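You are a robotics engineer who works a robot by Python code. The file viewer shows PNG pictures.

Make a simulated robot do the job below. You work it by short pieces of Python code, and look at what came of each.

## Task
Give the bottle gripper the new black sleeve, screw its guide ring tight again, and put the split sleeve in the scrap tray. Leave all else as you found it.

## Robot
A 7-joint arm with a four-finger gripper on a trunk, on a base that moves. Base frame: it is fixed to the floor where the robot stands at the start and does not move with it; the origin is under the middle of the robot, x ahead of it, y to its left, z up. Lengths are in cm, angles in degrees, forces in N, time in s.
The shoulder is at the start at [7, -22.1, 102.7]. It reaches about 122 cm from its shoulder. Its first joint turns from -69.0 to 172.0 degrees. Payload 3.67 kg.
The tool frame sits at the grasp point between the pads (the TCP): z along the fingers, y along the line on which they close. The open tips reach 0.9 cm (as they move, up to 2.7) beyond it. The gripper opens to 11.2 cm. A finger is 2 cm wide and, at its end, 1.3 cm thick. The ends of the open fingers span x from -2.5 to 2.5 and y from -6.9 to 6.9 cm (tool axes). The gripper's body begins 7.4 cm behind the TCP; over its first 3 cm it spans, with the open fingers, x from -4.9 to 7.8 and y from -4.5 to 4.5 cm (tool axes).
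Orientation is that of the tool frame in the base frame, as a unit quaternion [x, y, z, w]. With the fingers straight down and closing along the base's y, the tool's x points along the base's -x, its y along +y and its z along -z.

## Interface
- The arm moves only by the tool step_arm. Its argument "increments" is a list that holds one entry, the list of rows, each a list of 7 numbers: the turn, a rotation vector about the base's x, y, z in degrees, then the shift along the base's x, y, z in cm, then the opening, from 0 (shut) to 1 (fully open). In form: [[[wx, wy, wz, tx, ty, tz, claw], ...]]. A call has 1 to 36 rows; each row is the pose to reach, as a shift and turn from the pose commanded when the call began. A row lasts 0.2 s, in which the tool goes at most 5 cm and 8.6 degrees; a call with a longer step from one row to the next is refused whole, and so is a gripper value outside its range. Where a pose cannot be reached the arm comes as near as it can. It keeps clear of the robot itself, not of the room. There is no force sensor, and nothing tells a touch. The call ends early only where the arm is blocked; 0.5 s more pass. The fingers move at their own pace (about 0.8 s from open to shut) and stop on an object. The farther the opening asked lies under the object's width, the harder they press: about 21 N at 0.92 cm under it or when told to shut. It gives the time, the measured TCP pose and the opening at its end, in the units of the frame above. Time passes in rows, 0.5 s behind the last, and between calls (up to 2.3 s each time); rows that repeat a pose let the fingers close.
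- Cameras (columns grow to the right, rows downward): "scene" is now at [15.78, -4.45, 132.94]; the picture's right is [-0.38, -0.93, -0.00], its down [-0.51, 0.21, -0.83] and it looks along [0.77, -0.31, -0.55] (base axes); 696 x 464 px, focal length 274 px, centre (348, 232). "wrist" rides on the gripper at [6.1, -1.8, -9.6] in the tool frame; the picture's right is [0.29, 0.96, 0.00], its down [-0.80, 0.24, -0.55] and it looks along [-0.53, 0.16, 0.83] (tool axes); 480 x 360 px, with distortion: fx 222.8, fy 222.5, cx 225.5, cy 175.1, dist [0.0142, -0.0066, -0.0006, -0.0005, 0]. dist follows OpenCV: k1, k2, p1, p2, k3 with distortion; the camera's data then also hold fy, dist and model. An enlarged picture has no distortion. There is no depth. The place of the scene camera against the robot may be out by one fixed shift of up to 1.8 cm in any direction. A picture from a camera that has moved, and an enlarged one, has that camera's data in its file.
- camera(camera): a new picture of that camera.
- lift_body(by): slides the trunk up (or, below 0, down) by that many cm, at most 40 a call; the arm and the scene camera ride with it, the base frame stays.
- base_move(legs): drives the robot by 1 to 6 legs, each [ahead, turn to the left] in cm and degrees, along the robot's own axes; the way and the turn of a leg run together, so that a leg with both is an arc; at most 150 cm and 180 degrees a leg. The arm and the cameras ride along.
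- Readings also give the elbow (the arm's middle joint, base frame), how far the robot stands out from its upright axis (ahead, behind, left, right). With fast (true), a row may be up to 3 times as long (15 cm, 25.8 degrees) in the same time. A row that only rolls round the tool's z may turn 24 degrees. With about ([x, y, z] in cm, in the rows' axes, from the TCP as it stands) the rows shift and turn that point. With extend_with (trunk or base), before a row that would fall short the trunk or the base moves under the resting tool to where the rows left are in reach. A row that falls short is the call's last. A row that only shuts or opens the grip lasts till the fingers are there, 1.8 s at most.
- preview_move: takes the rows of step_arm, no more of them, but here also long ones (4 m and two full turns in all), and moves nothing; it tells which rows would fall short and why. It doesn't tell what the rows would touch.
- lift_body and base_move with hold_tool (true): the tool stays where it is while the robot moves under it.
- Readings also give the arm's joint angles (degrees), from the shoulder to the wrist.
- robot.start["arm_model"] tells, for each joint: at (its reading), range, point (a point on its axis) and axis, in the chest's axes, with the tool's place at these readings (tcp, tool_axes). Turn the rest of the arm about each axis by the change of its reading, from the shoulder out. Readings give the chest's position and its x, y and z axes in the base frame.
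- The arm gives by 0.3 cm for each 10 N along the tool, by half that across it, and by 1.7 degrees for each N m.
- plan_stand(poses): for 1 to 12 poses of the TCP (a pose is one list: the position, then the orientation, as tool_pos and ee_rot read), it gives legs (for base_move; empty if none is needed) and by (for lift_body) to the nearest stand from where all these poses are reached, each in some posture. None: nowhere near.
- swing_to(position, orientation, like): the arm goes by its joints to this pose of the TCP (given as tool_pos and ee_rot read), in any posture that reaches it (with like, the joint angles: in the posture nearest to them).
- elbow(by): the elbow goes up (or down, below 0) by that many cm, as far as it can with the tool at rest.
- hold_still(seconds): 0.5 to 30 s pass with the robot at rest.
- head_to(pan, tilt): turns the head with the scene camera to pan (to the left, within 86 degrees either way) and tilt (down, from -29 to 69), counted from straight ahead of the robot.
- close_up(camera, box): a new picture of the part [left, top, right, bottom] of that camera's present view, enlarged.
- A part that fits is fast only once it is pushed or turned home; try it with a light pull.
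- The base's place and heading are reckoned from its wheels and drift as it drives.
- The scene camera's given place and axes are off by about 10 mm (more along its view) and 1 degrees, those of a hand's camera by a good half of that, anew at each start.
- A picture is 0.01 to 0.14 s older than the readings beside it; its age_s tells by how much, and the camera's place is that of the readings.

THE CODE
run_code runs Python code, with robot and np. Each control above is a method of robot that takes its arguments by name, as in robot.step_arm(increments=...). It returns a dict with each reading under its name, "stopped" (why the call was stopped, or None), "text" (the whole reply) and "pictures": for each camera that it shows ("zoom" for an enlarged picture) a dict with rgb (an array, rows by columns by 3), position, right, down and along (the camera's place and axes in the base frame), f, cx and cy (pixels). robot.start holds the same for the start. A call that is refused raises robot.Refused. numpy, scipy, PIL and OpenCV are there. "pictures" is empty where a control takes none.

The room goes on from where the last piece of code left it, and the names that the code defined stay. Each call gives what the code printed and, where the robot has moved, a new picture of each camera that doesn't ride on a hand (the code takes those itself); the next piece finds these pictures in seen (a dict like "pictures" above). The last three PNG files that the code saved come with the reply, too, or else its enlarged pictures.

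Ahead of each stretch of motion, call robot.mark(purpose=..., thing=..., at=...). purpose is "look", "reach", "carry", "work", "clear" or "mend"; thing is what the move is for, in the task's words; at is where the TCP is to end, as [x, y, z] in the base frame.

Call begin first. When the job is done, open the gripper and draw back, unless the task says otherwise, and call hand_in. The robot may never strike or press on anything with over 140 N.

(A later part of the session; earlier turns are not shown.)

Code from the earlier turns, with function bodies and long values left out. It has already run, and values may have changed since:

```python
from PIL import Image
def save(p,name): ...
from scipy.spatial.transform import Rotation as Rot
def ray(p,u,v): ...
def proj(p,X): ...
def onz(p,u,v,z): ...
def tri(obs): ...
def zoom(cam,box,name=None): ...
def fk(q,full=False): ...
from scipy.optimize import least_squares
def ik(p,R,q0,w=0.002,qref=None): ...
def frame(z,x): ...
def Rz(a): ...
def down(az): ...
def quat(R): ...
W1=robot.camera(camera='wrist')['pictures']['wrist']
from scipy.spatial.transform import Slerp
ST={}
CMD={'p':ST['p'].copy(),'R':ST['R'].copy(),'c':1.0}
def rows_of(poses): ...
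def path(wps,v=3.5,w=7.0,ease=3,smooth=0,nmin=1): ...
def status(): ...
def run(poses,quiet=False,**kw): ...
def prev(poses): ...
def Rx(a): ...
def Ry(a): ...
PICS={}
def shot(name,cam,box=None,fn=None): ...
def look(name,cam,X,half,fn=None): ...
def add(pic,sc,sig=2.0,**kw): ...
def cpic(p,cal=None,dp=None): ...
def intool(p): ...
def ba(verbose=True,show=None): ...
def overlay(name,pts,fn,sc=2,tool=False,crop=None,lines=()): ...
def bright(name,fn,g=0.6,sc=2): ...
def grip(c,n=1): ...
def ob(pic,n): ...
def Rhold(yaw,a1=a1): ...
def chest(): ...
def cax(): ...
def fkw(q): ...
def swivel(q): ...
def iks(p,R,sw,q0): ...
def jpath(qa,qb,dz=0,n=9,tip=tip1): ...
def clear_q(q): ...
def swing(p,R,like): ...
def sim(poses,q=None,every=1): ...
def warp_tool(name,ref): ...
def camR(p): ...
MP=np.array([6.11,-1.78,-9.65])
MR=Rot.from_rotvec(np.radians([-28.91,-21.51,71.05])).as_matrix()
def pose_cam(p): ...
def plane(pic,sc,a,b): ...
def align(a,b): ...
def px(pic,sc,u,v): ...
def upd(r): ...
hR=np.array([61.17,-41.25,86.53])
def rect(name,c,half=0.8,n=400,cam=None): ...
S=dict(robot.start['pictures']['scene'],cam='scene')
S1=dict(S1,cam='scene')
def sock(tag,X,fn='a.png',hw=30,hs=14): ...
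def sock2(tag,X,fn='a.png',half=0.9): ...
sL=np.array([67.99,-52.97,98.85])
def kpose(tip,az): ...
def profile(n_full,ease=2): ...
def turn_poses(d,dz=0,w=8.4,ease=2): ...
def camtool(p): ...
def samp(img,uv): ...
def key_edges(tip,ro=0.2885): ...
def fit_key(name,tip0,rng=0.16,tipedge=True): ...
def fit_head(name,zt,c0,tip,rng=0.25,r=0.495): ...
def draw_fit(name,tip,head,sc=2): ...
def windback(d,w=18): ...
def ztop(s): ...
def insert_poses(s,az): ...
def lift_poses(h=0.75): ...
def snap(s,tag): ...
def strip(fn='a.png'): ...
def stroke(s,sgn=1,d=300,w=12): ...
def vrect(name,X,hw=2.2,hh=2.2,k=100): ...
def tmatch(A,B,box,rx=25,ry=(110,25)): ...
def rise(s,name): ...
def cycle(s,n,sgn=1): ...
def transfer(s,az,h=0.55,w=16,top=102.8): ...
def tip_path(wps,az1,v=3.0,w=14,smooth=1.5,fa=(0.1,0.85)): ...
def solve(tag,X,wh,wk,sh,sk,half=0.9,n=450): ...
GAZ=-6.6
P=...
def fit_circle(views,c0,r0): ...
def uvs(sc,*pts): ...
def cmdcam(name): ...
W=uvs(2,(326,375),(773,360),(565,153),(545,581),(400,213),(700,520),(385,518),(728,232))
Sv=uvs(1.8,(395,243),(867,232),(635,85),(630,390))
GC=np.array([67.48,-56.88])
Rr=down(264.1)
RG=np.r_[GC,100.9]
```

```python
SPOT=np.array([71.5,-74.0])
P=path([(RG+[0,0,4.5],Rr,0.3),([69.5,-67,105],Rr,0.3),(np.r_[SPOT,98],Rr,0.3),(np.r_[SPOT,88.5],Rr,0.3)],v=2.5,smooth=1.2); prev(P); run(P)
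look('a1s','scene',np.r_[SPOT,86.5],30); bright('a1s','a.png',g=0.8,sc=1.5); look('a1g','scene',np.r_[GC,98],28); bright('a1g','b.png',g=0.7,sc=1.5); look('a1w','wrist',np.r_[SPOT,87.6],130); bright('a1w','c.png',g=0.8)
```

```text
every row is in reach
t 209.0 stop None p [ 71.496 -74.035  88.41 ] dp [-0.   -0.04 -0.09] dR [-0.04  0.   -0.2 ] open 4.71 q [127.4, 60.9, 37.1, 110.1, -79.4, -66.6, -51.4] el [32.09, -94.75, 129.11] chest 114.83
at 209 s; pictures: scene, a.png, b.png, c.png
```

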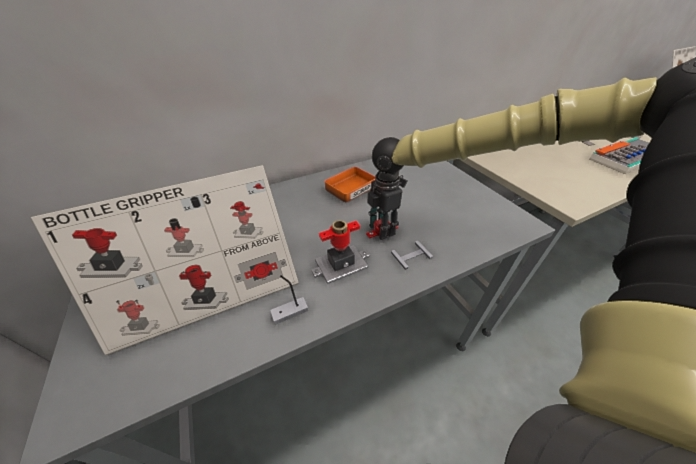

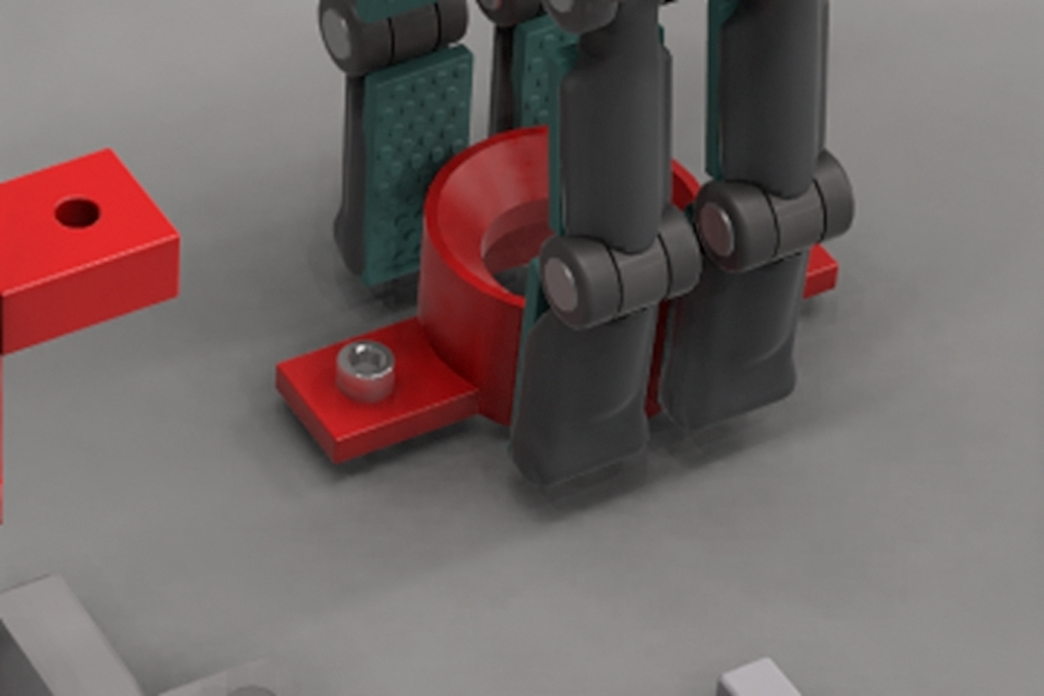

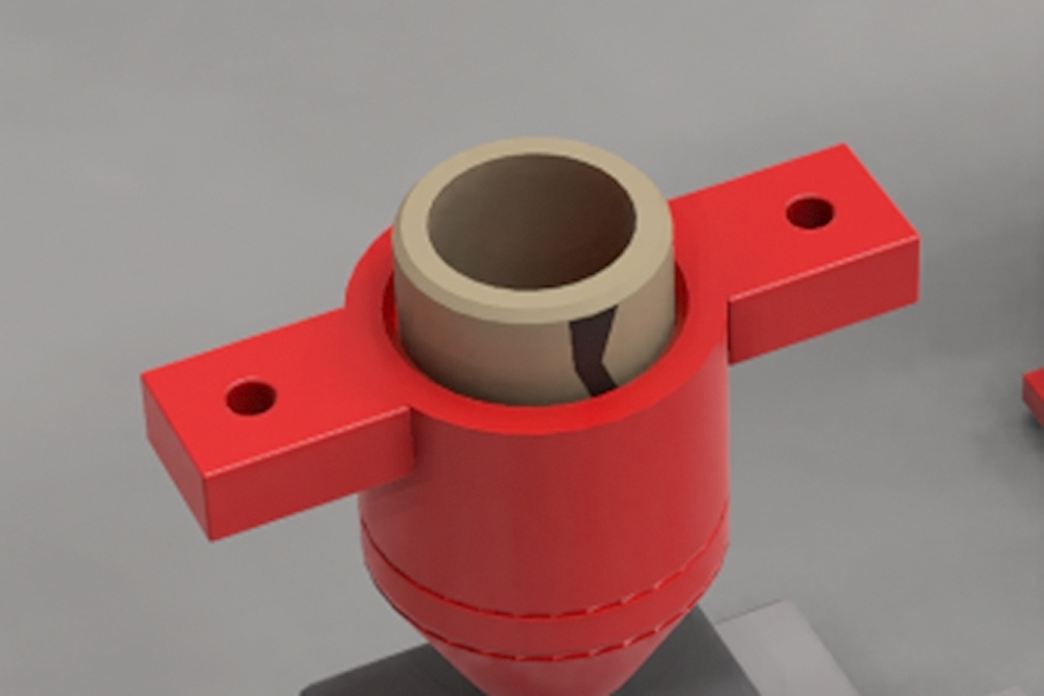

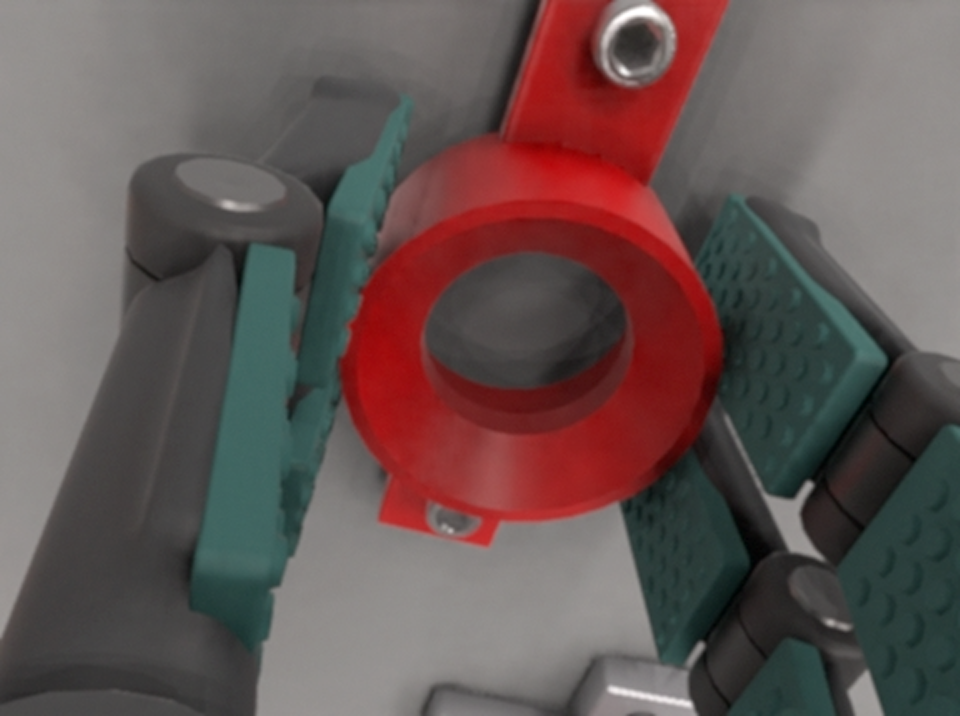

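```python
run(path([(np.r_[SPOT,88.03],Rr,0.3)],v=0.2,ease=1))
look('a2s','scene',np.r_[SPOT,86.5],30)
X=np.r_[SPOT+[0.41,3.98],86.3]
Image.fromarray(np.hstack([vrect(n,X,2,2.2,120) for n in ('a1s','a2s')]+[vrect('Ys',sL,2,2.2,120)])).save('a.png')
```

```text
t 210.0 stop None p [ 71.55  -73.969  87.978] dp [ 0.05  0.03 -0.05] dR [ 0.03 -0.11 -0.22] open 4.71 q [127.1, 60.8, 36.9, 110.1, -79.6, -66.1, -51.2] el [32.35, -94.85, 129.18] chest 114.83
at 210 s; pictures: scene, a.png
```

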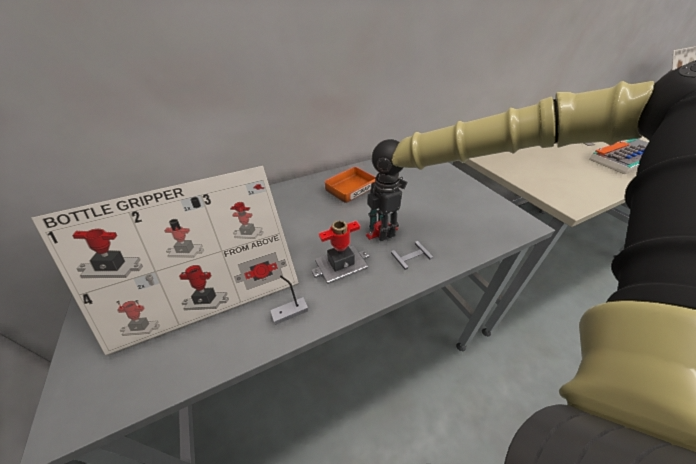

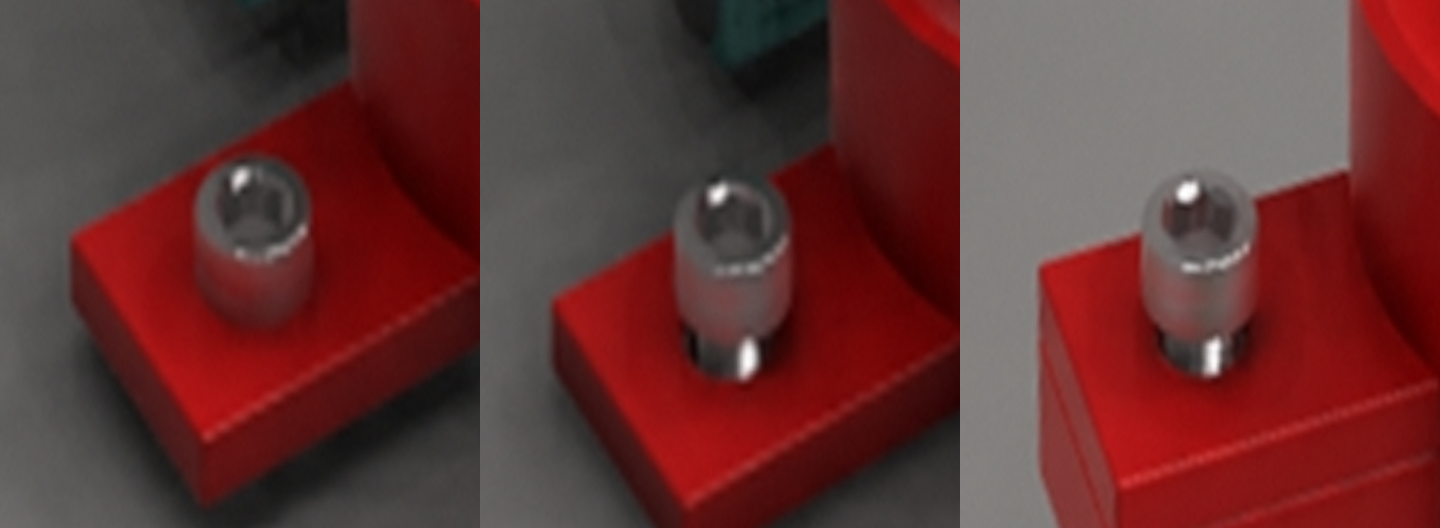

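```python
RINGP=dict(p=CMD['p'].copy(),R=CMD['R'].copy())
for z in (99.0,99.3):
    pts=[onz(*px('a1g',1.5,u,v),z)[:2] for u,v in ((428,222),(637,217),(535,153),(530,290))]; print(z,np.mean(pts,0),np.linalg.norm(pts[0]-pts[1]),np.linalg.norm(onz(*px('a1g',1.5,392,250),z-.3)-onz(*px('a1g',1.5,675,240),z-.3)))
print('holes',onz(*px('a1g',1.5,252,397),97.63),onz(*px('a1g',1.5,810,213),97.63),'bore',np.linalg.norm(onz(*px('a1g',1.5,383,310),97.63)-onz(*px('a1g',1.5,690,298),97.63)))
robot.mark(purpose='clear',thing='guide ring set on the table',at=[71.5,-74,94])
run([(CMD['p'].copy(),Rr,c) for c in (0.44,0.5,0.56)],quiet=True)
robot.mark(purpose='reach',thing='split sleeve',at=[GC[0],GC[1],100.5])
P=path([(np.r_[SPOT,99],Rr,0.56),([69.5,-67,105.5],Rr,0.52),(np.r_[GC,105.5],Rr,0.48),(np.r_[GC,103.8],Rr,0.46)],v=3.5,smooth=1.2); run(P)
look('b1w','wrist',np.r_[GC,98.5],100); bright('b1w','a.png',g=0.8); look('b1s','scene',np.r_[SPOT,86.5],30); bright('b1s','b.png',g=0.8,sc=1.5); look('b1t','scene',[96,-80,86],40); bright('b1t','c.png',g=0.8,sc=1.5)
```

```text
99.0 [ 67.744 -57.079] 2.6735648782427544 3.6260625726485447
99.3 [ 67.443 -56.905] 2.654758147592499 3.6007338320320956
holes [ 68.128 -53.094  97.63 ] [ 67.24  -61.021  97.63 ] bore 3.9803567121956243
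t 214.8 stop None p [ 67.434 -56.934 103.821] dp [-0.05 -0.05  0.02] dR [-0.19 -0.12  0.33] open 5.18 q [138.4, 51.0, 44.8, 121.3, -67.5, -72.8, -35.5] el [34.18, -89.27, 138.64] chest 114.56
at 215 s; pictures: scene, a.png, b.png, c.png
```

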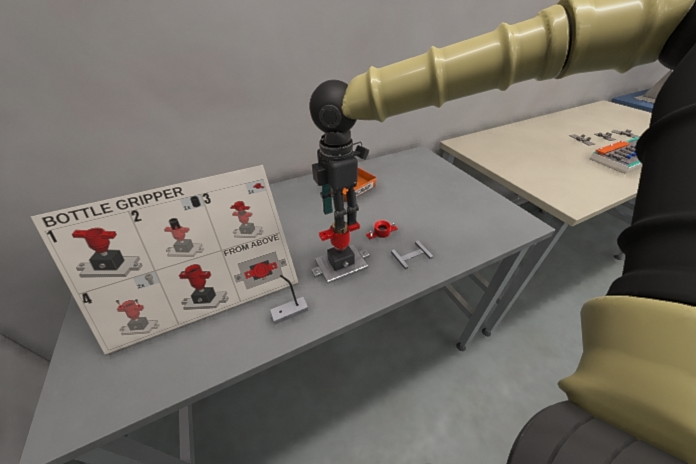

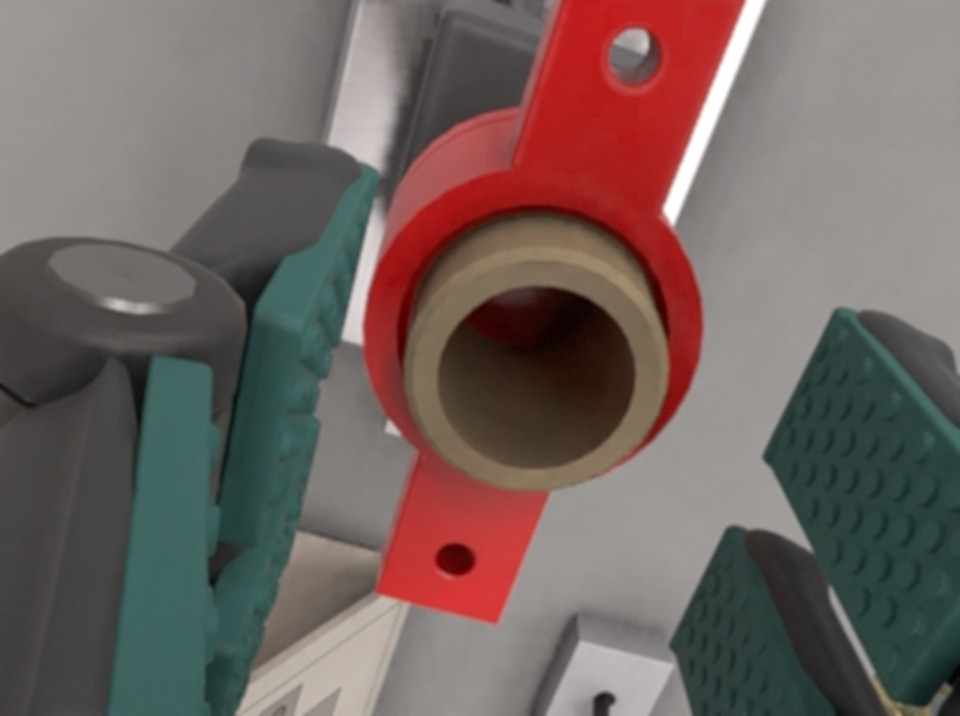

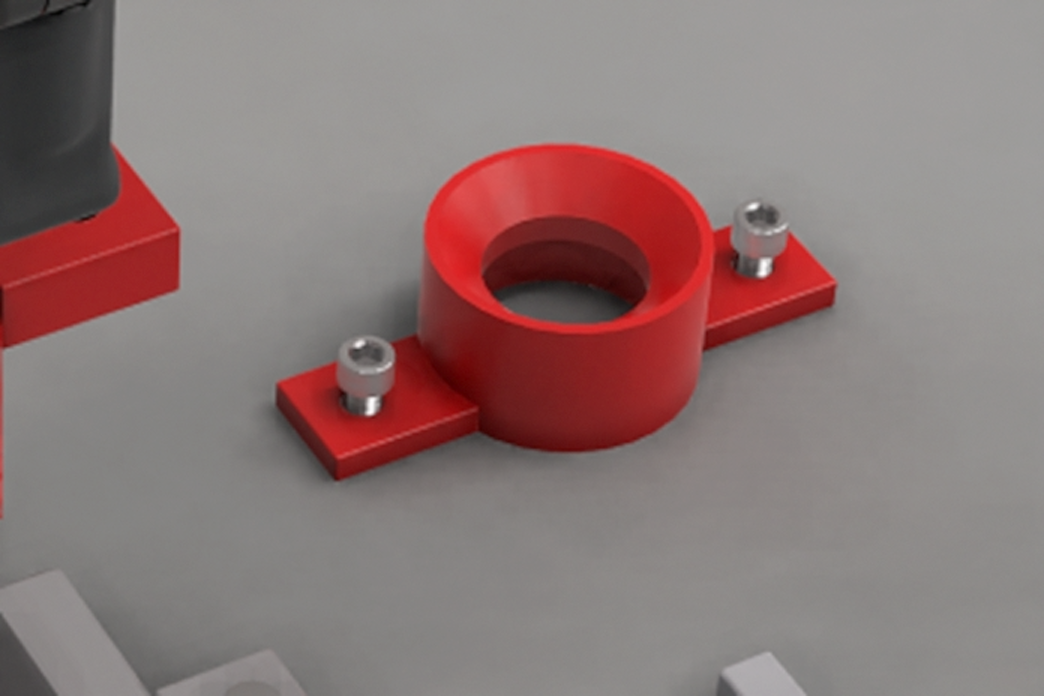

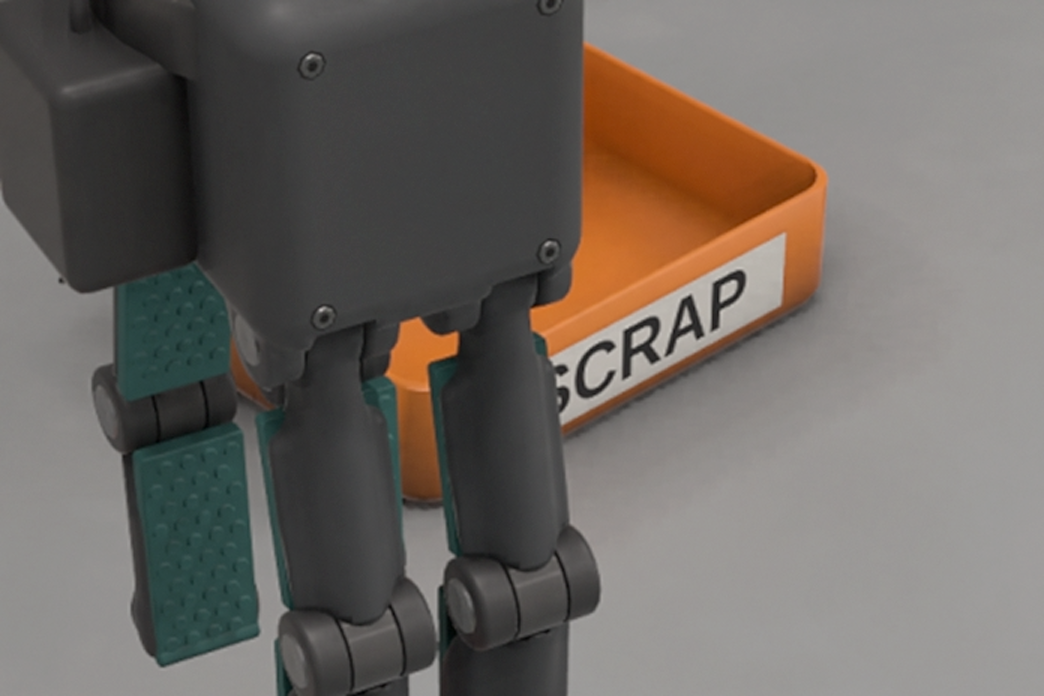

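```python
for c in (cpic(PICS['b1w']),cmdcam('b1w')):
    print('sleeve',fit_circle([(c,uvs(2,(438,378),(636,377),(540,286),(530,469),(470,312),(605,443),(465,441),(610,313))),(cpic(PICS['a1g']),uvs(1.5,(428,222),(637,217),(535,153),(530,290)))],np.r_[GC,99.3],1.3))
    print('hL',tri([(c,455/2,560/2),px('a1g',1.5,252,397)]),'hR',tri([(c,634/2,56/2),px('a1g',1.5,810,213)]))
    print('body',fit_circle([(c,uvs(2,(364,330),(703,325),(385,240),(680,235),(380,400),(680,405),(470,178))),(cpic(PICS['a1g']),uvs(1.5,(346,305),(530,434),(640,412),(440,420)))],np.r_[GC,97.7],2.5))
Sx=cpic(S1)
T=np.array([onz(Sx,u,v,87.8) for u,v in ((324.5,181),(355,166.5),(376,177),(345.5,194))]); print(T,T.mean(0))
print(tri([(Sx,345.5,202),(cpic(S),439,194)]))
```

```text
sleeve (array([ 67.433, -56.816,  99.353,   1.338]), array([ 0.039, -0.029, -0.02 ,  0.029,  0.009,  0.004,  0.033, -0.027,
       -0.085,  0.06 , -0.02 ,  0.008]))
hL (array([ 67.848, -52.884,  97.996]), [0.078, 0.078]) hR (array([ 67.005, -60.814,  97.898]), [0.039, 0.039])
body (array([ 67.464, -56.876,  97.903,   2.487]), array([ 0.008, -0.021,  0.056, -0.007,  0.05 ,  0.027, -0.056, -0.081,
       -0.001,  0.028, -0.003]))
sleeve (array([ 67.439, -56.825,  99.343,   1.331]), array([ 0.033, -0.032, -0.021,  0.025,  0.006,  0.002,  0.027, -0.03 ,
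       -0.074,  0.063, -0.012,  0.013]))
hL (array([ 67.869, -52.899,  97.969]), [0.073, 0.073]) hR (array([ 66.987, -60.794,  97.921]), [0.046, 0.046])
body (array([ 67.463, -56.871,  97.889,   2.472]), array([ 0.003, -0.022,  0.055, -0.006,  0.043,  0.026, -0.053, -0.068,
       -0.004,  0.03 , -0.005]))
[[102.716 -71.585  87.8  ]
 [105.476 -86.861  87.8  ]
 [ 94.603 -89.015  87.8  ]
 [ 91.437 -73.561  87.8  ]] [ 98.558 -80.255  87.8  ]
(array([ 92.655, -73.966,  83.8  ]), [0.341, 0.341])
at 215 s; pictures: none, as the robot has not moved
```

```python
SG=np.array([67.46,-56.85,100.82])
run(path([(SG,Rr,0.42)],v=1.3),quiet=True)
run([(SG,Rr,0.36),(SG,Rr,0.31),(SG,Rr,0.15)])
look('c0s','scene',np.r_[GC,98.5],30)
robot.mark(purpose='carry',thing='split sleeve to the scrap tray',at=[97,-80,92])
run(path([(SG+[0,0,5.0],Rr,0.15)],v=0.9,ease=3))
look('c1s','scene',np.r_[GC,100],32); bright('c1s','a.png',g=0.8,sc=1.5); bright('c0s','b.png',g=0.8,sc=1.2)
```

```text
t 217.7 stop None p [ 67.57  -56.871 100.812] dp [ 0.11 -0.02 -0.01] dR [-0.08  0.08 -0.07] open 3.31 q [135.8, 50.9, 44.2, 121.9, -69.9, -70.6, -34.2] el [35.67, -89.46, 137.57] chest 114.64
t 219.8 stop None p [ 67.662 -56.832 105.857] dp [0.2  0.02 0.04] dR [-0.11  0.05 -0.08] open 3.31 q [139.1, 51.1, 46.2, 120.5, -65.9, -74.7, -35.8] el [33.68, -89.19, 139.36] chest 114.64
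at 220 s; pictures: scene, a.png, b.png
```

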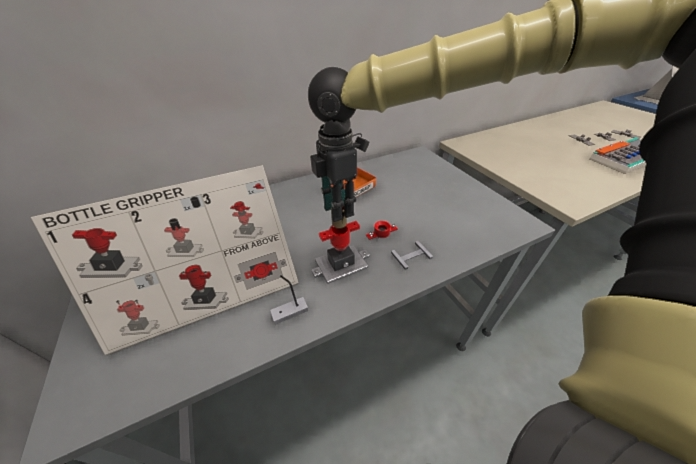

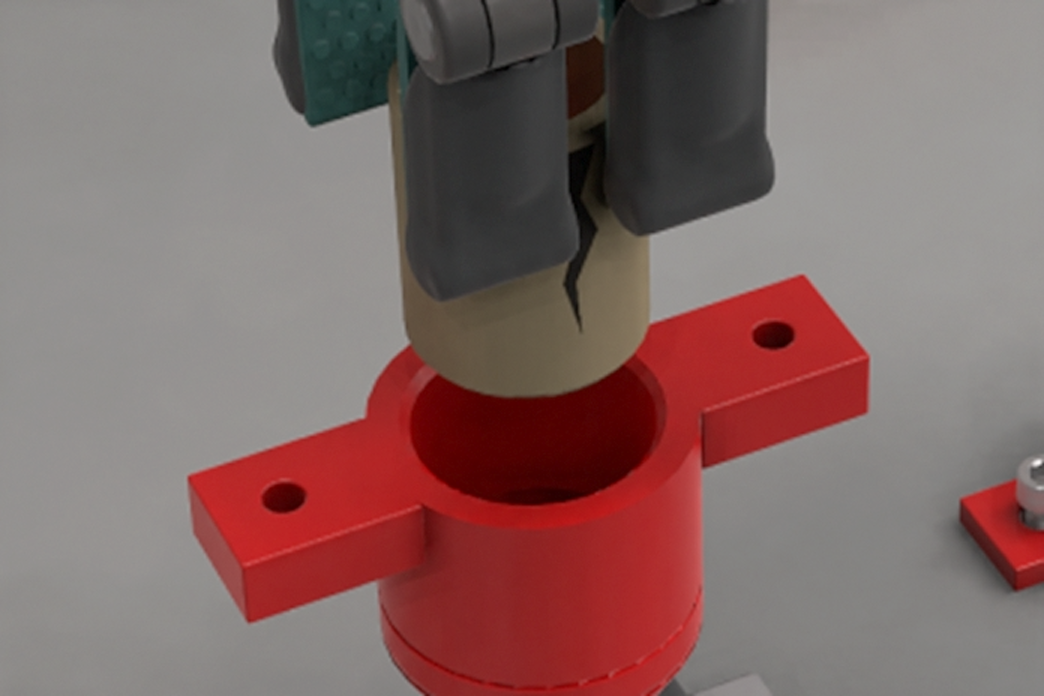

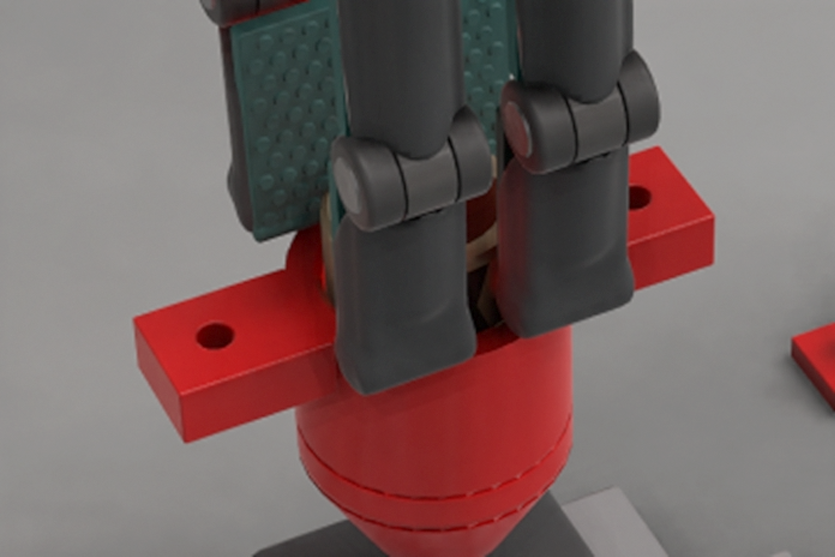

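```python
TR=np.array([97.3,-80.3]); Rt=down(260)
P=path([([71,-60,106.5],Rr,0.15),([93,-77,101],Rt,0.15),(np.r_[TR,96],Rt,0.15),(np.r_[TR,92.0],Rt,0.15)],v=3.8,smooth=1.0); prev(P); run(P)
look('d1s','scene',np.r_[TR,87],32); bright('d1s','a.png',g=0.8,sc=1.5); shot('d1w','wrist',[0,0,480,360],'b.png');
```

```text
every row is in reach
t 223.3 stop None p [ 97.297 -80.333  91.942] dp [-0.   -0.03 -0.06] dR [-0.07 -0.04  0.26] open 3.31 q [109.9, 38.4, 47.4, 61.9, -61.1, -72.6, -73.4] el [50.84, -82.56, 126.91] chest 114.64
at 223 s; pictures: scene, a.png, b.png
```

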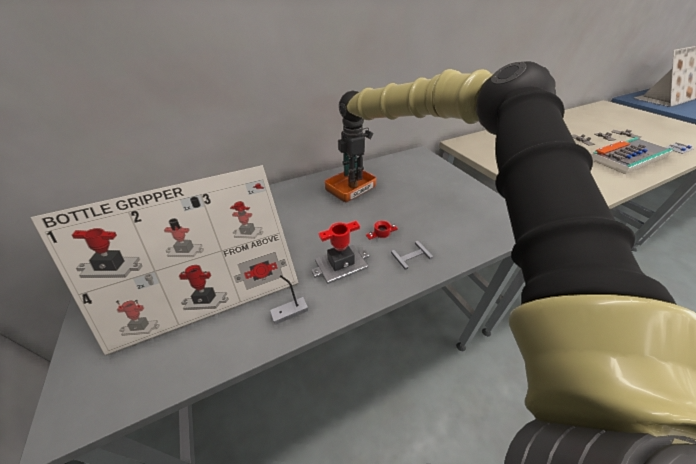

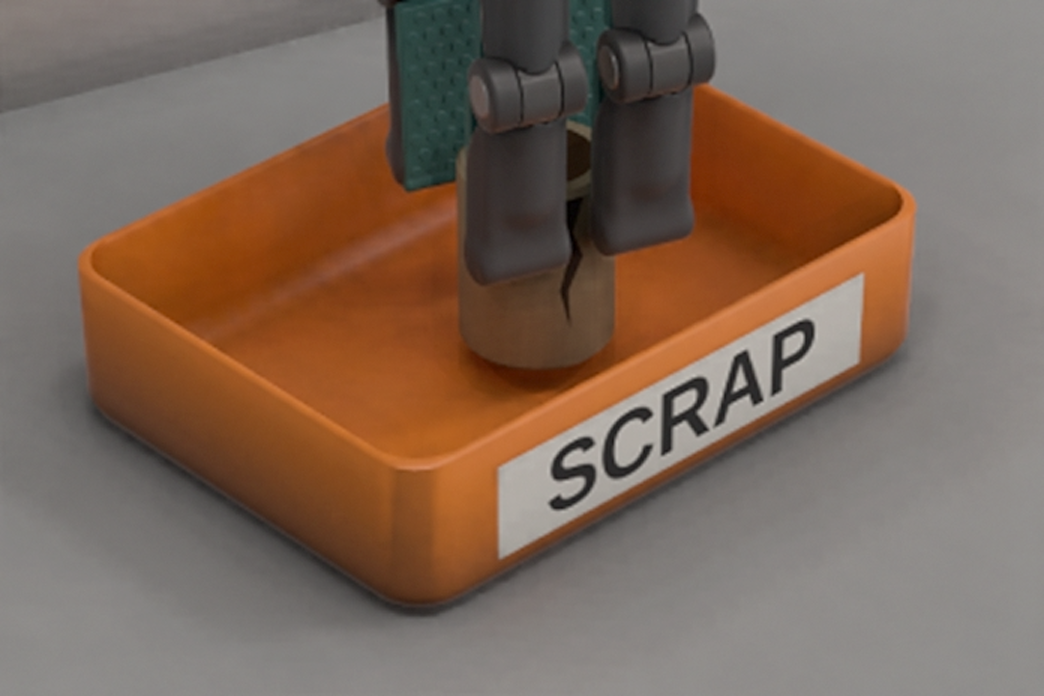

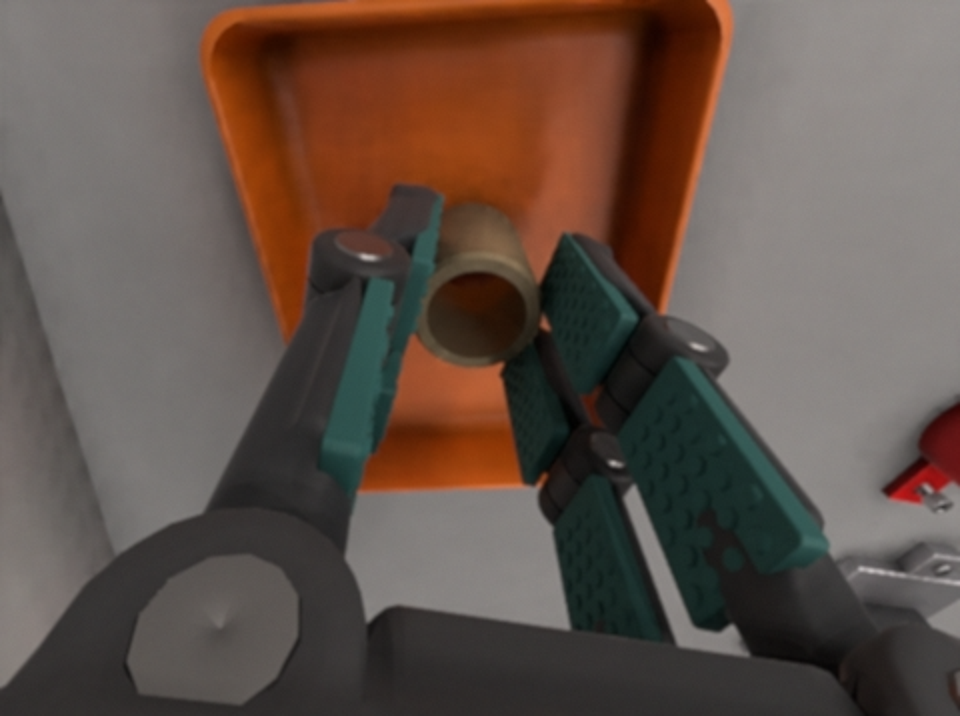

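```python
run(path([(np.r_[TR,91.3],Rt,0.15)],v=0.4,ease=1),quiet=True)
robot.mark(purpose='clear',thing='split sleeve in the scrap tray',at=[97.3,-78,100])
run([(CMD['p'].copy(),Rt,c) for c in (0.33,0.4,0.46)],quiet=True)
look('d2s','scene',np.r_[TR,87],32); bright('d2s','a.png',g=0.8,sc=1.2)
W1c=cpic(dict(W1,cam='wrist'))
NS=onz(W1c,859/2.5,735.5/2.5,89.5); print('new sleeve',NS,onz(W1c,853/2.5,712/2.5,85))
print('back edge',onz(W1c,280/2.5,635/2.5,85),onz(W1c,840/2.5,727/2.5,85))
c=cpic(PICS['Nf']); print('sign rear corner',onz(c,688/2,220/2,85),'front corner',onz(c,556/2,12/2,85))
SIGN=np.array([[85.3+0.13*t,-46.4+t,111.5] for t in np.linspace(0,43,12)])
def armclear(q,dx=0):
    p,R,pts=fkw(q); sh=np.array([0.994,-0.11,0])*dx; P=np.array([pts[3]+(pts[5]-pts[3])*s for s in np.linspace(0,1,15)]+[pts[5]+(p-pts[5])*s for s in np.linspace(0,1,8)])+sh
    return np.linalg.norm(P[:,None]-SIGN[None],axis=2).min()
for dx in (12,15):
    q=np.array(ST['r']['joint angles']); c_,A=cax(); sh=np.array([0.994,-0.11,0])*dx
    W_=[np.r_[TR,91.3]+sh,np.r_[TR[0],-76,100]+sh,np.r_[NS[0]-1.5,-50,101],np.r_[NS[:2],99],np.r_[NS[:2],91]]
    for a,b in zip(W_[:-1],W_[1:]):
        for s in (0.25,0.5,0.75,1):
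            p=a+(b-a)*s; q,e=ik(A.T@(p-sh-c_),A.T@Rr,q)
        print(dx,p.round(0),q.round(0),round(e,2),(fkw(q)[2][3]+sh).round(0),round(swivel(q)),'axis to sign top',armclear(q,dx).round(1))
```

```text
new sleeve [113.13  -33.499  89.5  ] [114.387 -31.746  85.   ]
back edge [ 110.716 -117.997   85.   ] [118.785 -31.813  85.   ]
sign rear corner [ 87.087 -46.209  85.   ] front corner [ 68.03  -44.085  85.   ]
12 [109. -77. 100.] [116.  37.  48.  65. -60. -77. -74.] 0.0 [ 62. -83. 131.] 58 axis to sign top 36.4
12 [112. -50. 101.] [116.  21.  52.  70. -57. -75. -55.] 0.0 [ 69. -70. 134.] 54 axis to sign top 22.0
12 [113. -33.  99.] [112.   8.  55.  63. -55. -74. -47.] 0.0 [ 74. -59. 132.] 52 axis to sign top 16.9
12 [113. -33.  91.] [108.   8.  53.  64. -57. -69. -46.] 0.0 [ 75. -59. 128.] 51 axis to sign top 12.1
15 [112. -78. 100.] [116.  37.  48.  65. -60. -77. -74.] 0.0 [ 65. -83. 131.] 58 axis to sign top 37.2
15 [112. -50. 101.] [118.  23.  52.  76. -58. -73. -51.] 0.0 [ 71. -73. 135.] 54 axis to sign top 23.0
15 [113. -33.  99.] [114.  10.  54.  70. -55. -72. -44.] 0.0 [ 76. -61. 134.] 52 axis to sign top 18.3
15 [113. -33.  91.] [110.   9.  52.  70. -58. -67. -43.] 0.0 [ 77. -61. 130.] 51 axis to sign top 13.7
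at 226 s; pictures: scene, a.png
```

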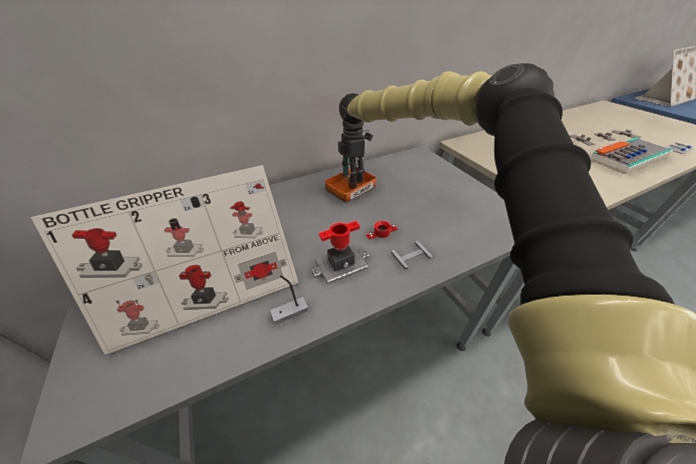

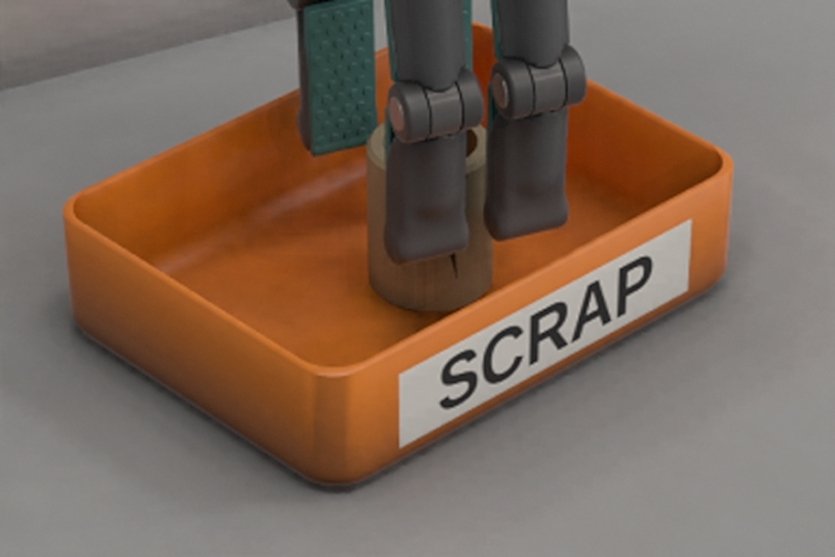

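```python
Image.fromarray(S['rgb'][310:400,140:300]).resize((960,540),Image.BICUBIC).save('a.png')
c=cpic(S)
for u,v in ((178,352),(197,347),(250,341)): print(onz(c,u,v,0))
n=np.array([np.cos(np.radians(-5.5)),np.sin(np.radians(-5.5))]); print('table back edge along normal',np.array([118.785,-31.8])@n,'corner',onz(c,178,352,0)[:2]@n,'sleeve',np.array([113.7,-32.5])@n)
```

```text
[129.072  46.148   0.   ]
[128.378  37.069   0.   ]
[121.156  10.658   0.   ]
table back edge along normal 121.28603235318845 corner 124.05465785839235 sleeve 116.29153471125551
at 226 s; pictures: a.png
```

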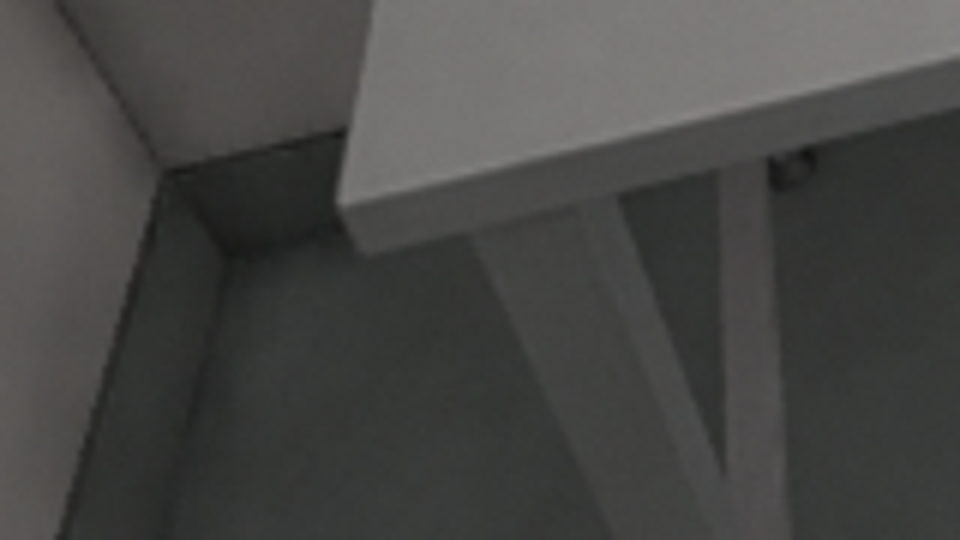

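```python
robot.mark(purpose='reach',thing='new black sleeve',at=[113.7,-32.5,91])
P=path([(np.r_[TR,96.5],Rt,0.46),([96.5,-72,100.5],Rt,0.46),([95,-57,101],Rr,0.46)],v=3.8,smooth=1.0); prev(P); run(P)
def drive(d,turn=0):
    r0=ST['r']; pm0=ST['p'].copy(); Rm0=ST['R'].copy(); x0,y0,h0=r0['robot x, y, heading']
    r=upd(robot.base_move(legs=[[d,turn]])); x1,y1,h1=r['robot x, y, heading']; print('base',r0['robot x, y, heading'],'->',r['robot x, y, heading'],r['stopped'],'chest',r0['chest position'],r['chest position'],r0['chest axes'][0],r['chest axes'][0],'tool moved',ST['p']-pm0)
    A0=np.array(r0['chest axes']);A1=np.array(r['chest axes']); dh=np.degrees(np.arctan2(A1[0,1],A1[0,0])-np.arctan2(A0[0,1],A0[0,0]))
    D=Rz(dh); mv=((np.array(r['chest position'])-r0['chest position'])+np.array([x1-x0,y1-y0,0]))/2; mv[2]=0; b=np.array([x0,y0,0])
    CMD['p']=b+mv+D@(CMD['p']-b); CMD['R']=D@CMD['R']; status()
drive(14)
shot('e1w','wrist',[0,0,480,360],'a.png');
```

```text
every row is in reach
t 228.8 stop None p [ 95.    -56.863 101.107] dp [0.   0.14 0.11] dR [ 0.05  0.1  -0.07] open 5.12 q [118.9, 30.3, 50.1, 78.4, -59.6, -73.6, -55.5] el [52.46, -76.23, 134.98] chest 114.6
base [9.01, -25.3, -6.3] -> [22.97, -27.01, -6.5] None chest [9.28, -25.4, 114.6] [23.42, -26.79, 114.62] [0.9939, -0.1104, -0.0002] [0.9938, -0.1111, -0.0003] tool moved [14.138 -1.627 -0.106]
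t 230.7 stop None p [109.139 -58.49  101.001] dp [0.11 0.12 0.  ] dR [ 0.2   0.14 -0.07] open 5.12 q [118.9, 30.3, 50.1, 78.4, -59.6, -73.6, -55.6] el [66.46, -78.11, 135.16] chest 114.62
at 231 s; pictures: scene, a.png
```

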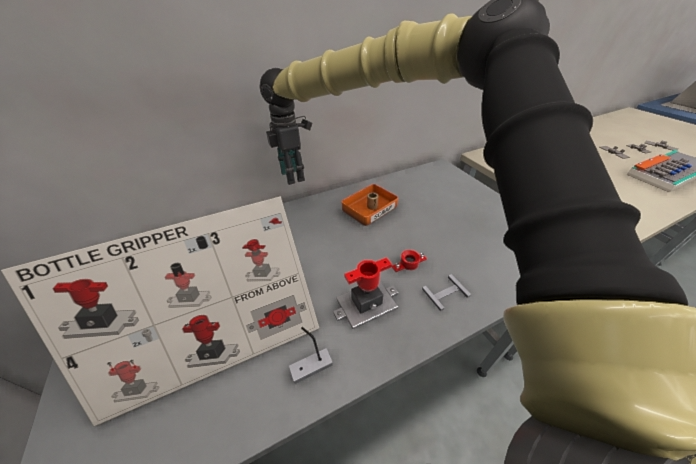

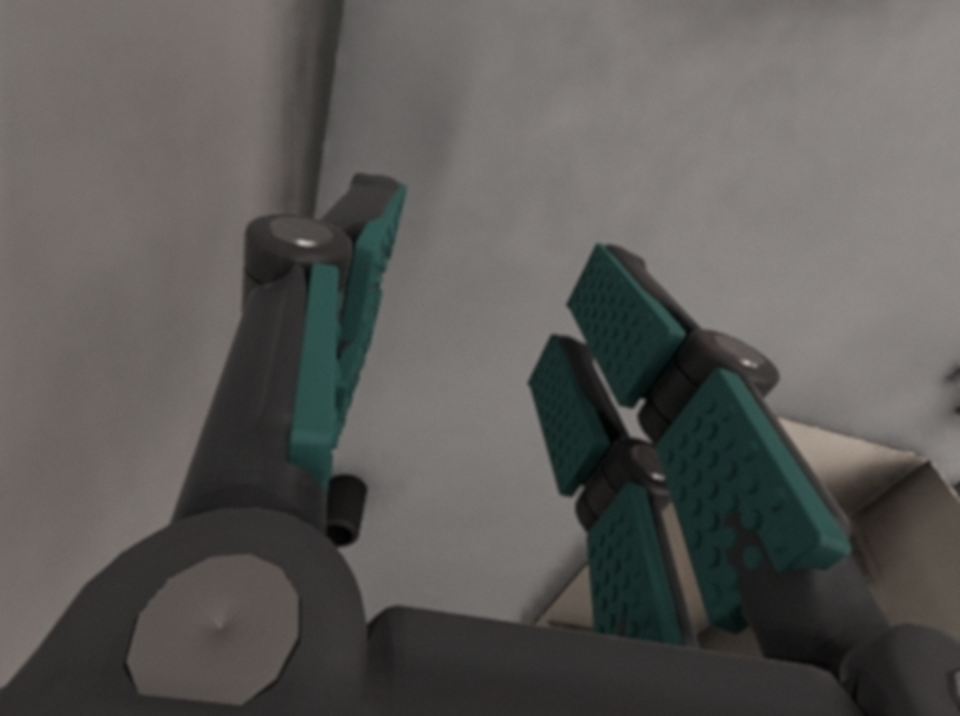

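```python
shot('e1z','wrist',[132,225,212,285]); bright('e1z','a.png',g=0.55)
c=cpic(PICS['e1w']); print(onz(c,342/2,534/2,89.5), 'edge',onz(c,343/2,0,85),onz(c,316/2,210/2,85))
look('e1s','scene',CMD['p']+[0,0,10],70); bright('e1s','b.png',g=0.8,sc=1.3)
```

```text
[113.383 -32.321  89.5  ] edge [115.901 -65.081  85.   ] [116.891 -55.502  85.   ]
at 231 s; pictures: a.png, b.png
```

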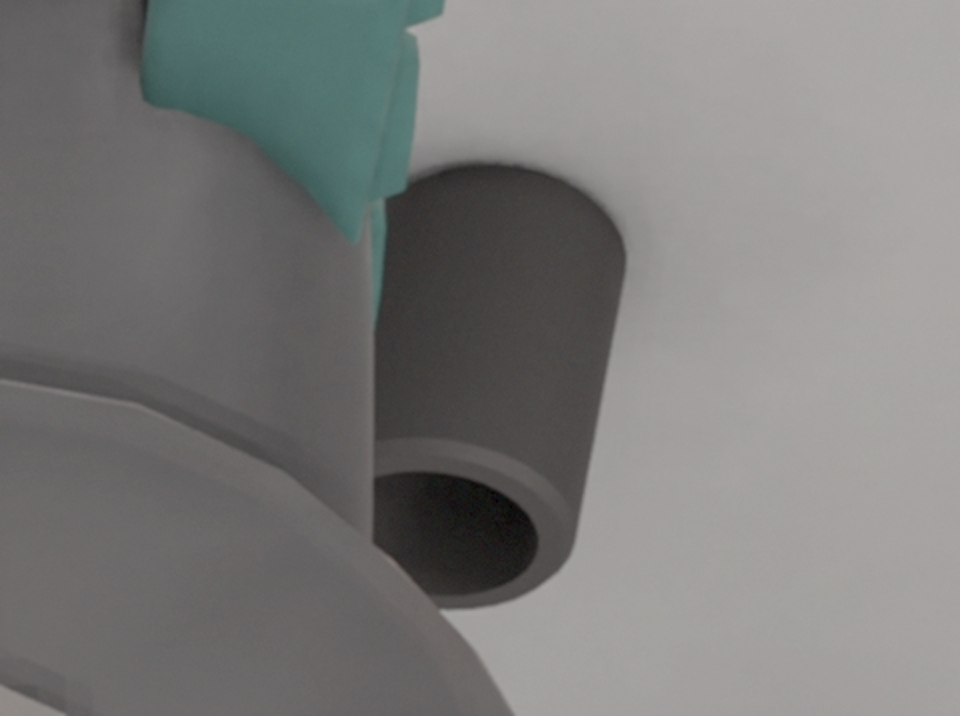

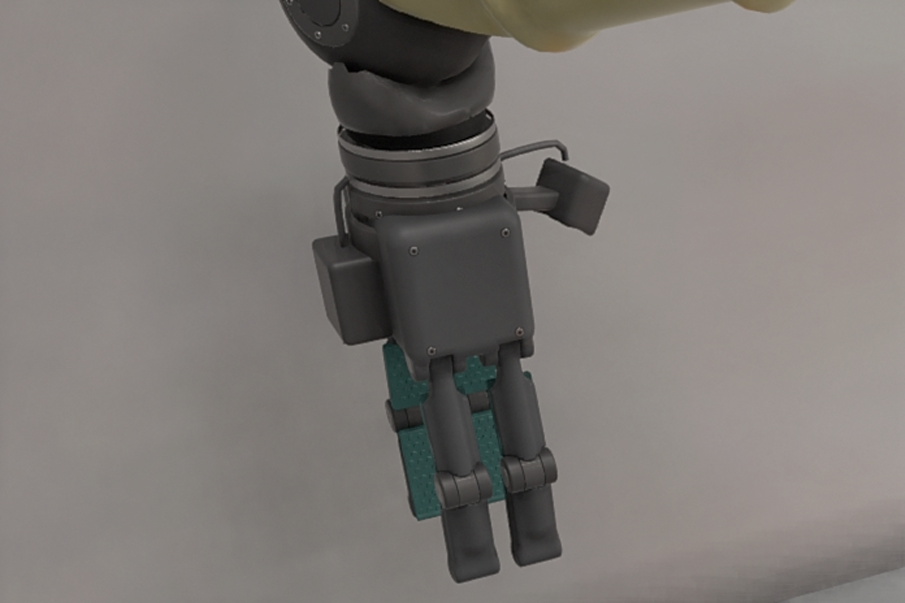

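```python
c=cpic(PICS['e1z'])
pts=np.array([onz(c,*uv,89.5) for uv in uvs(2,(440,472),(455,594),(538,545),(375,478),(510,500),(520,578))])
s=least_squares(lambda x:np.linalg.norm(pts[:,:2]-x[:2],axis=1)-x[2],[113.4,-32.3,1.33]); print(s.x); NS=s.x[:2]
print('base of sleeve',onz(c,*uvs(2,(490,163))[0],85),onz(c,*uvs(2,(626,260))[0],85))
Rn=CMD['R'].copy()
P=path([([NS[0]-1.2,-40,99.5],Rn,0.45),(np.r_[NS-[0.2,0],94.6],Rn,0.44)],v=3.5,smooth=1.0); prev(P); q=sim(P,every=4); print(armclear(q))
run(P); look('f1w','wrist',np.r_[NS,89],100); bright('f1w','a.png',g=0.6)
```

```text
[113.859 -32.028   1.331]
base of sleeve [114.103 -33.788  85.   ] [112.081 -32.064  85.   ]
every row is in reach
1 [109. -58. 101.] [119.  30.  50.  78. -60. -73. -55.] 0.0 [ 67. -78. 135.] 56
5 [111. -48. 100.] [117.  22.  52.  75. -58. -73. -50.] 0.0 [ 71. -71. 135.] 54
9 [113. -36.  97.] [113.  12.  54.  69. -57. -72. -46.] 0.0 [ 75. -62. 133.] 52
12 [114. -32.  95.] [111.   8.  54.  67. -57. -71. -44.] 0.0 [ 77. -59. 131.] 52
15.118368453056693
t 233.5 stop None p [113.774 -31.866  94.639] dp [0.11 0.16 0.04] dR [ 0.03  0.07 -0.1 ] open 4.9 q [110.5, 7.5, 53.9, 66.3, -56.2, -70.7, -44.1] el [76.4, -59.08, 130.62] chest 114.61
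at 234 s; pictures: scene, a.png
```

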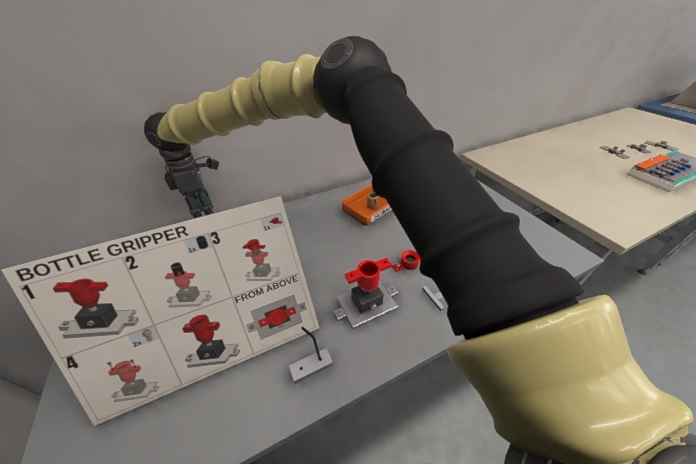

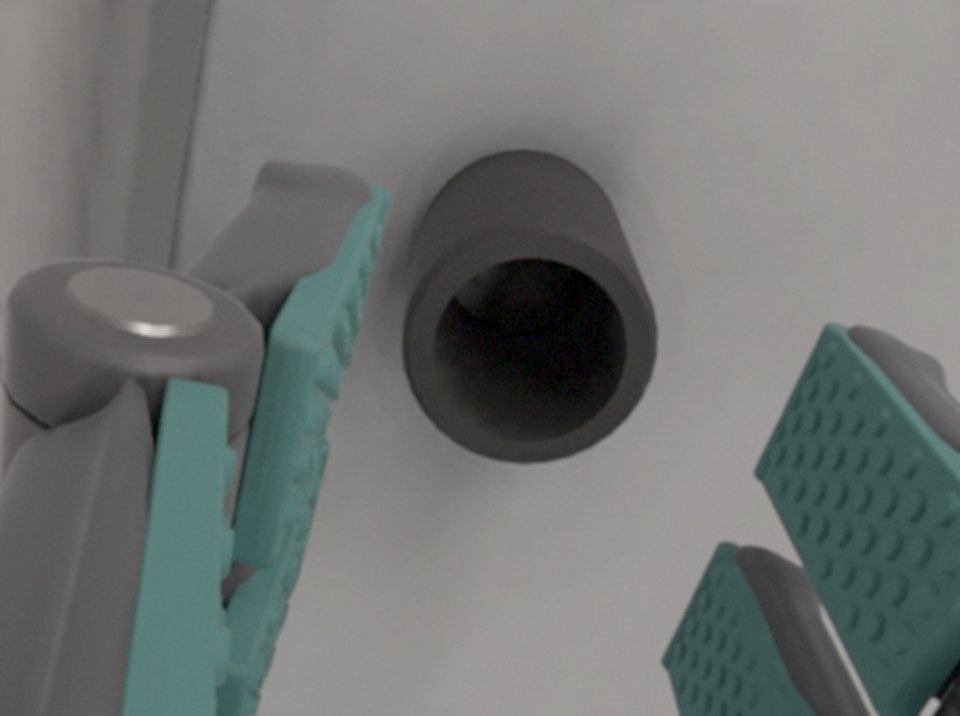

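```python
def fit_rim(c,uv,r,x0):
    s=least_squares(lambda x:[np.linalg.norm(onz(c,u,v,x[2])[:2]-x[:2])-r for u,v in uv],x0); return s.x,s.fun.round(3)
uv=uvs(2,(435,350),(626,349),(533,259),(525,440))
x,res=fit_rim(cmdcam('f1w'),uv,1.331,np.r_[NS,89.5]); print(x,res)
print('old one for comparison',fit_rim(cmdcam('b1w'),uvs(2,(438,378),(636,377),(540,286),(530,469)),1.331,np.r_[GC,99.3]))
print([np.mean([onz(cmdcam('f1w'),u,v,z) for u,v in uv],0) for z in (89.4,89.6)], onz(cmdcam('f1w'),525/2,150/2,85))
```

```text
[113.77  -32.256  89.287] [ 0.001  0.001 -0.001 -0.001]
old one for comparison (array([ 67.469, -56.803,  99.358]), array([ 0.,  0., -0., -0.]))
[array([113.801, -32.33 ,  89.4  ]), array([113.825, -32.407,  89.6  ])] [114.07  -34.029  85.   ]
at 234 s; pictures: none, as the robot has not moved
```

```python
NG=np.array([113.79,-32.28,90.87])
run(path([(NG+[0,0,1.8],Rn,0.43),(NG,Rn,0.42)],v=1.4,smooth=0.5),quiet=True)
run([(NG,Rn,0.36),(NG,Rn,0.31),(NG,Rn,0.15)])
shot('g0w','wrist',[150,60,350,210])
assert 3.1<ST['r']['opening']<3.6
robot.mark(purpose='carry',thing='new black sleeve to the bottle gripper',at=[67.46,-56.85,105])
P=path([(NG+[-0.3,0,5],Rn,0.15),([109,-45,103],Rn,0.15),([98,-58.5,107.5],Rn,0.15),([81.5,-58.5,107.5],Rn,0.15)],v=3.8,smooth=1.3); prev(P)
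q=np.array(ST['r']['joint angles']); c_,A=cax(); o=[]
for p,R,_ in P:
    q,e=ik(A.T@(p-c_),A.T@R,q); o.append(armclear(q))
print(np.round(o,0),q)
bright('g0w','a.png',g=0.6)
```

```text
t 236.5 stop None p [113.86  -32.196  90.952] dp [0.07 0.08 0.08] dR [ 0.14  0.05 -0.05] open 3.32 q [108.6, 7.2, 52.4, 66.3, -56.5, -68.1, -44.2] el [76.82, -58.51, 129.12] chest 114.61
every row is in reach
[14. 15. 16. 18. 19. 20. 22. 22. 20. 18. 18. 16. 15. 13. 12. 12. 12. 13.] [142.33   50.214  44.104 120.062 -63.452 -74.483 -37.356]
at 237 s; pictures: scene, a.png
```

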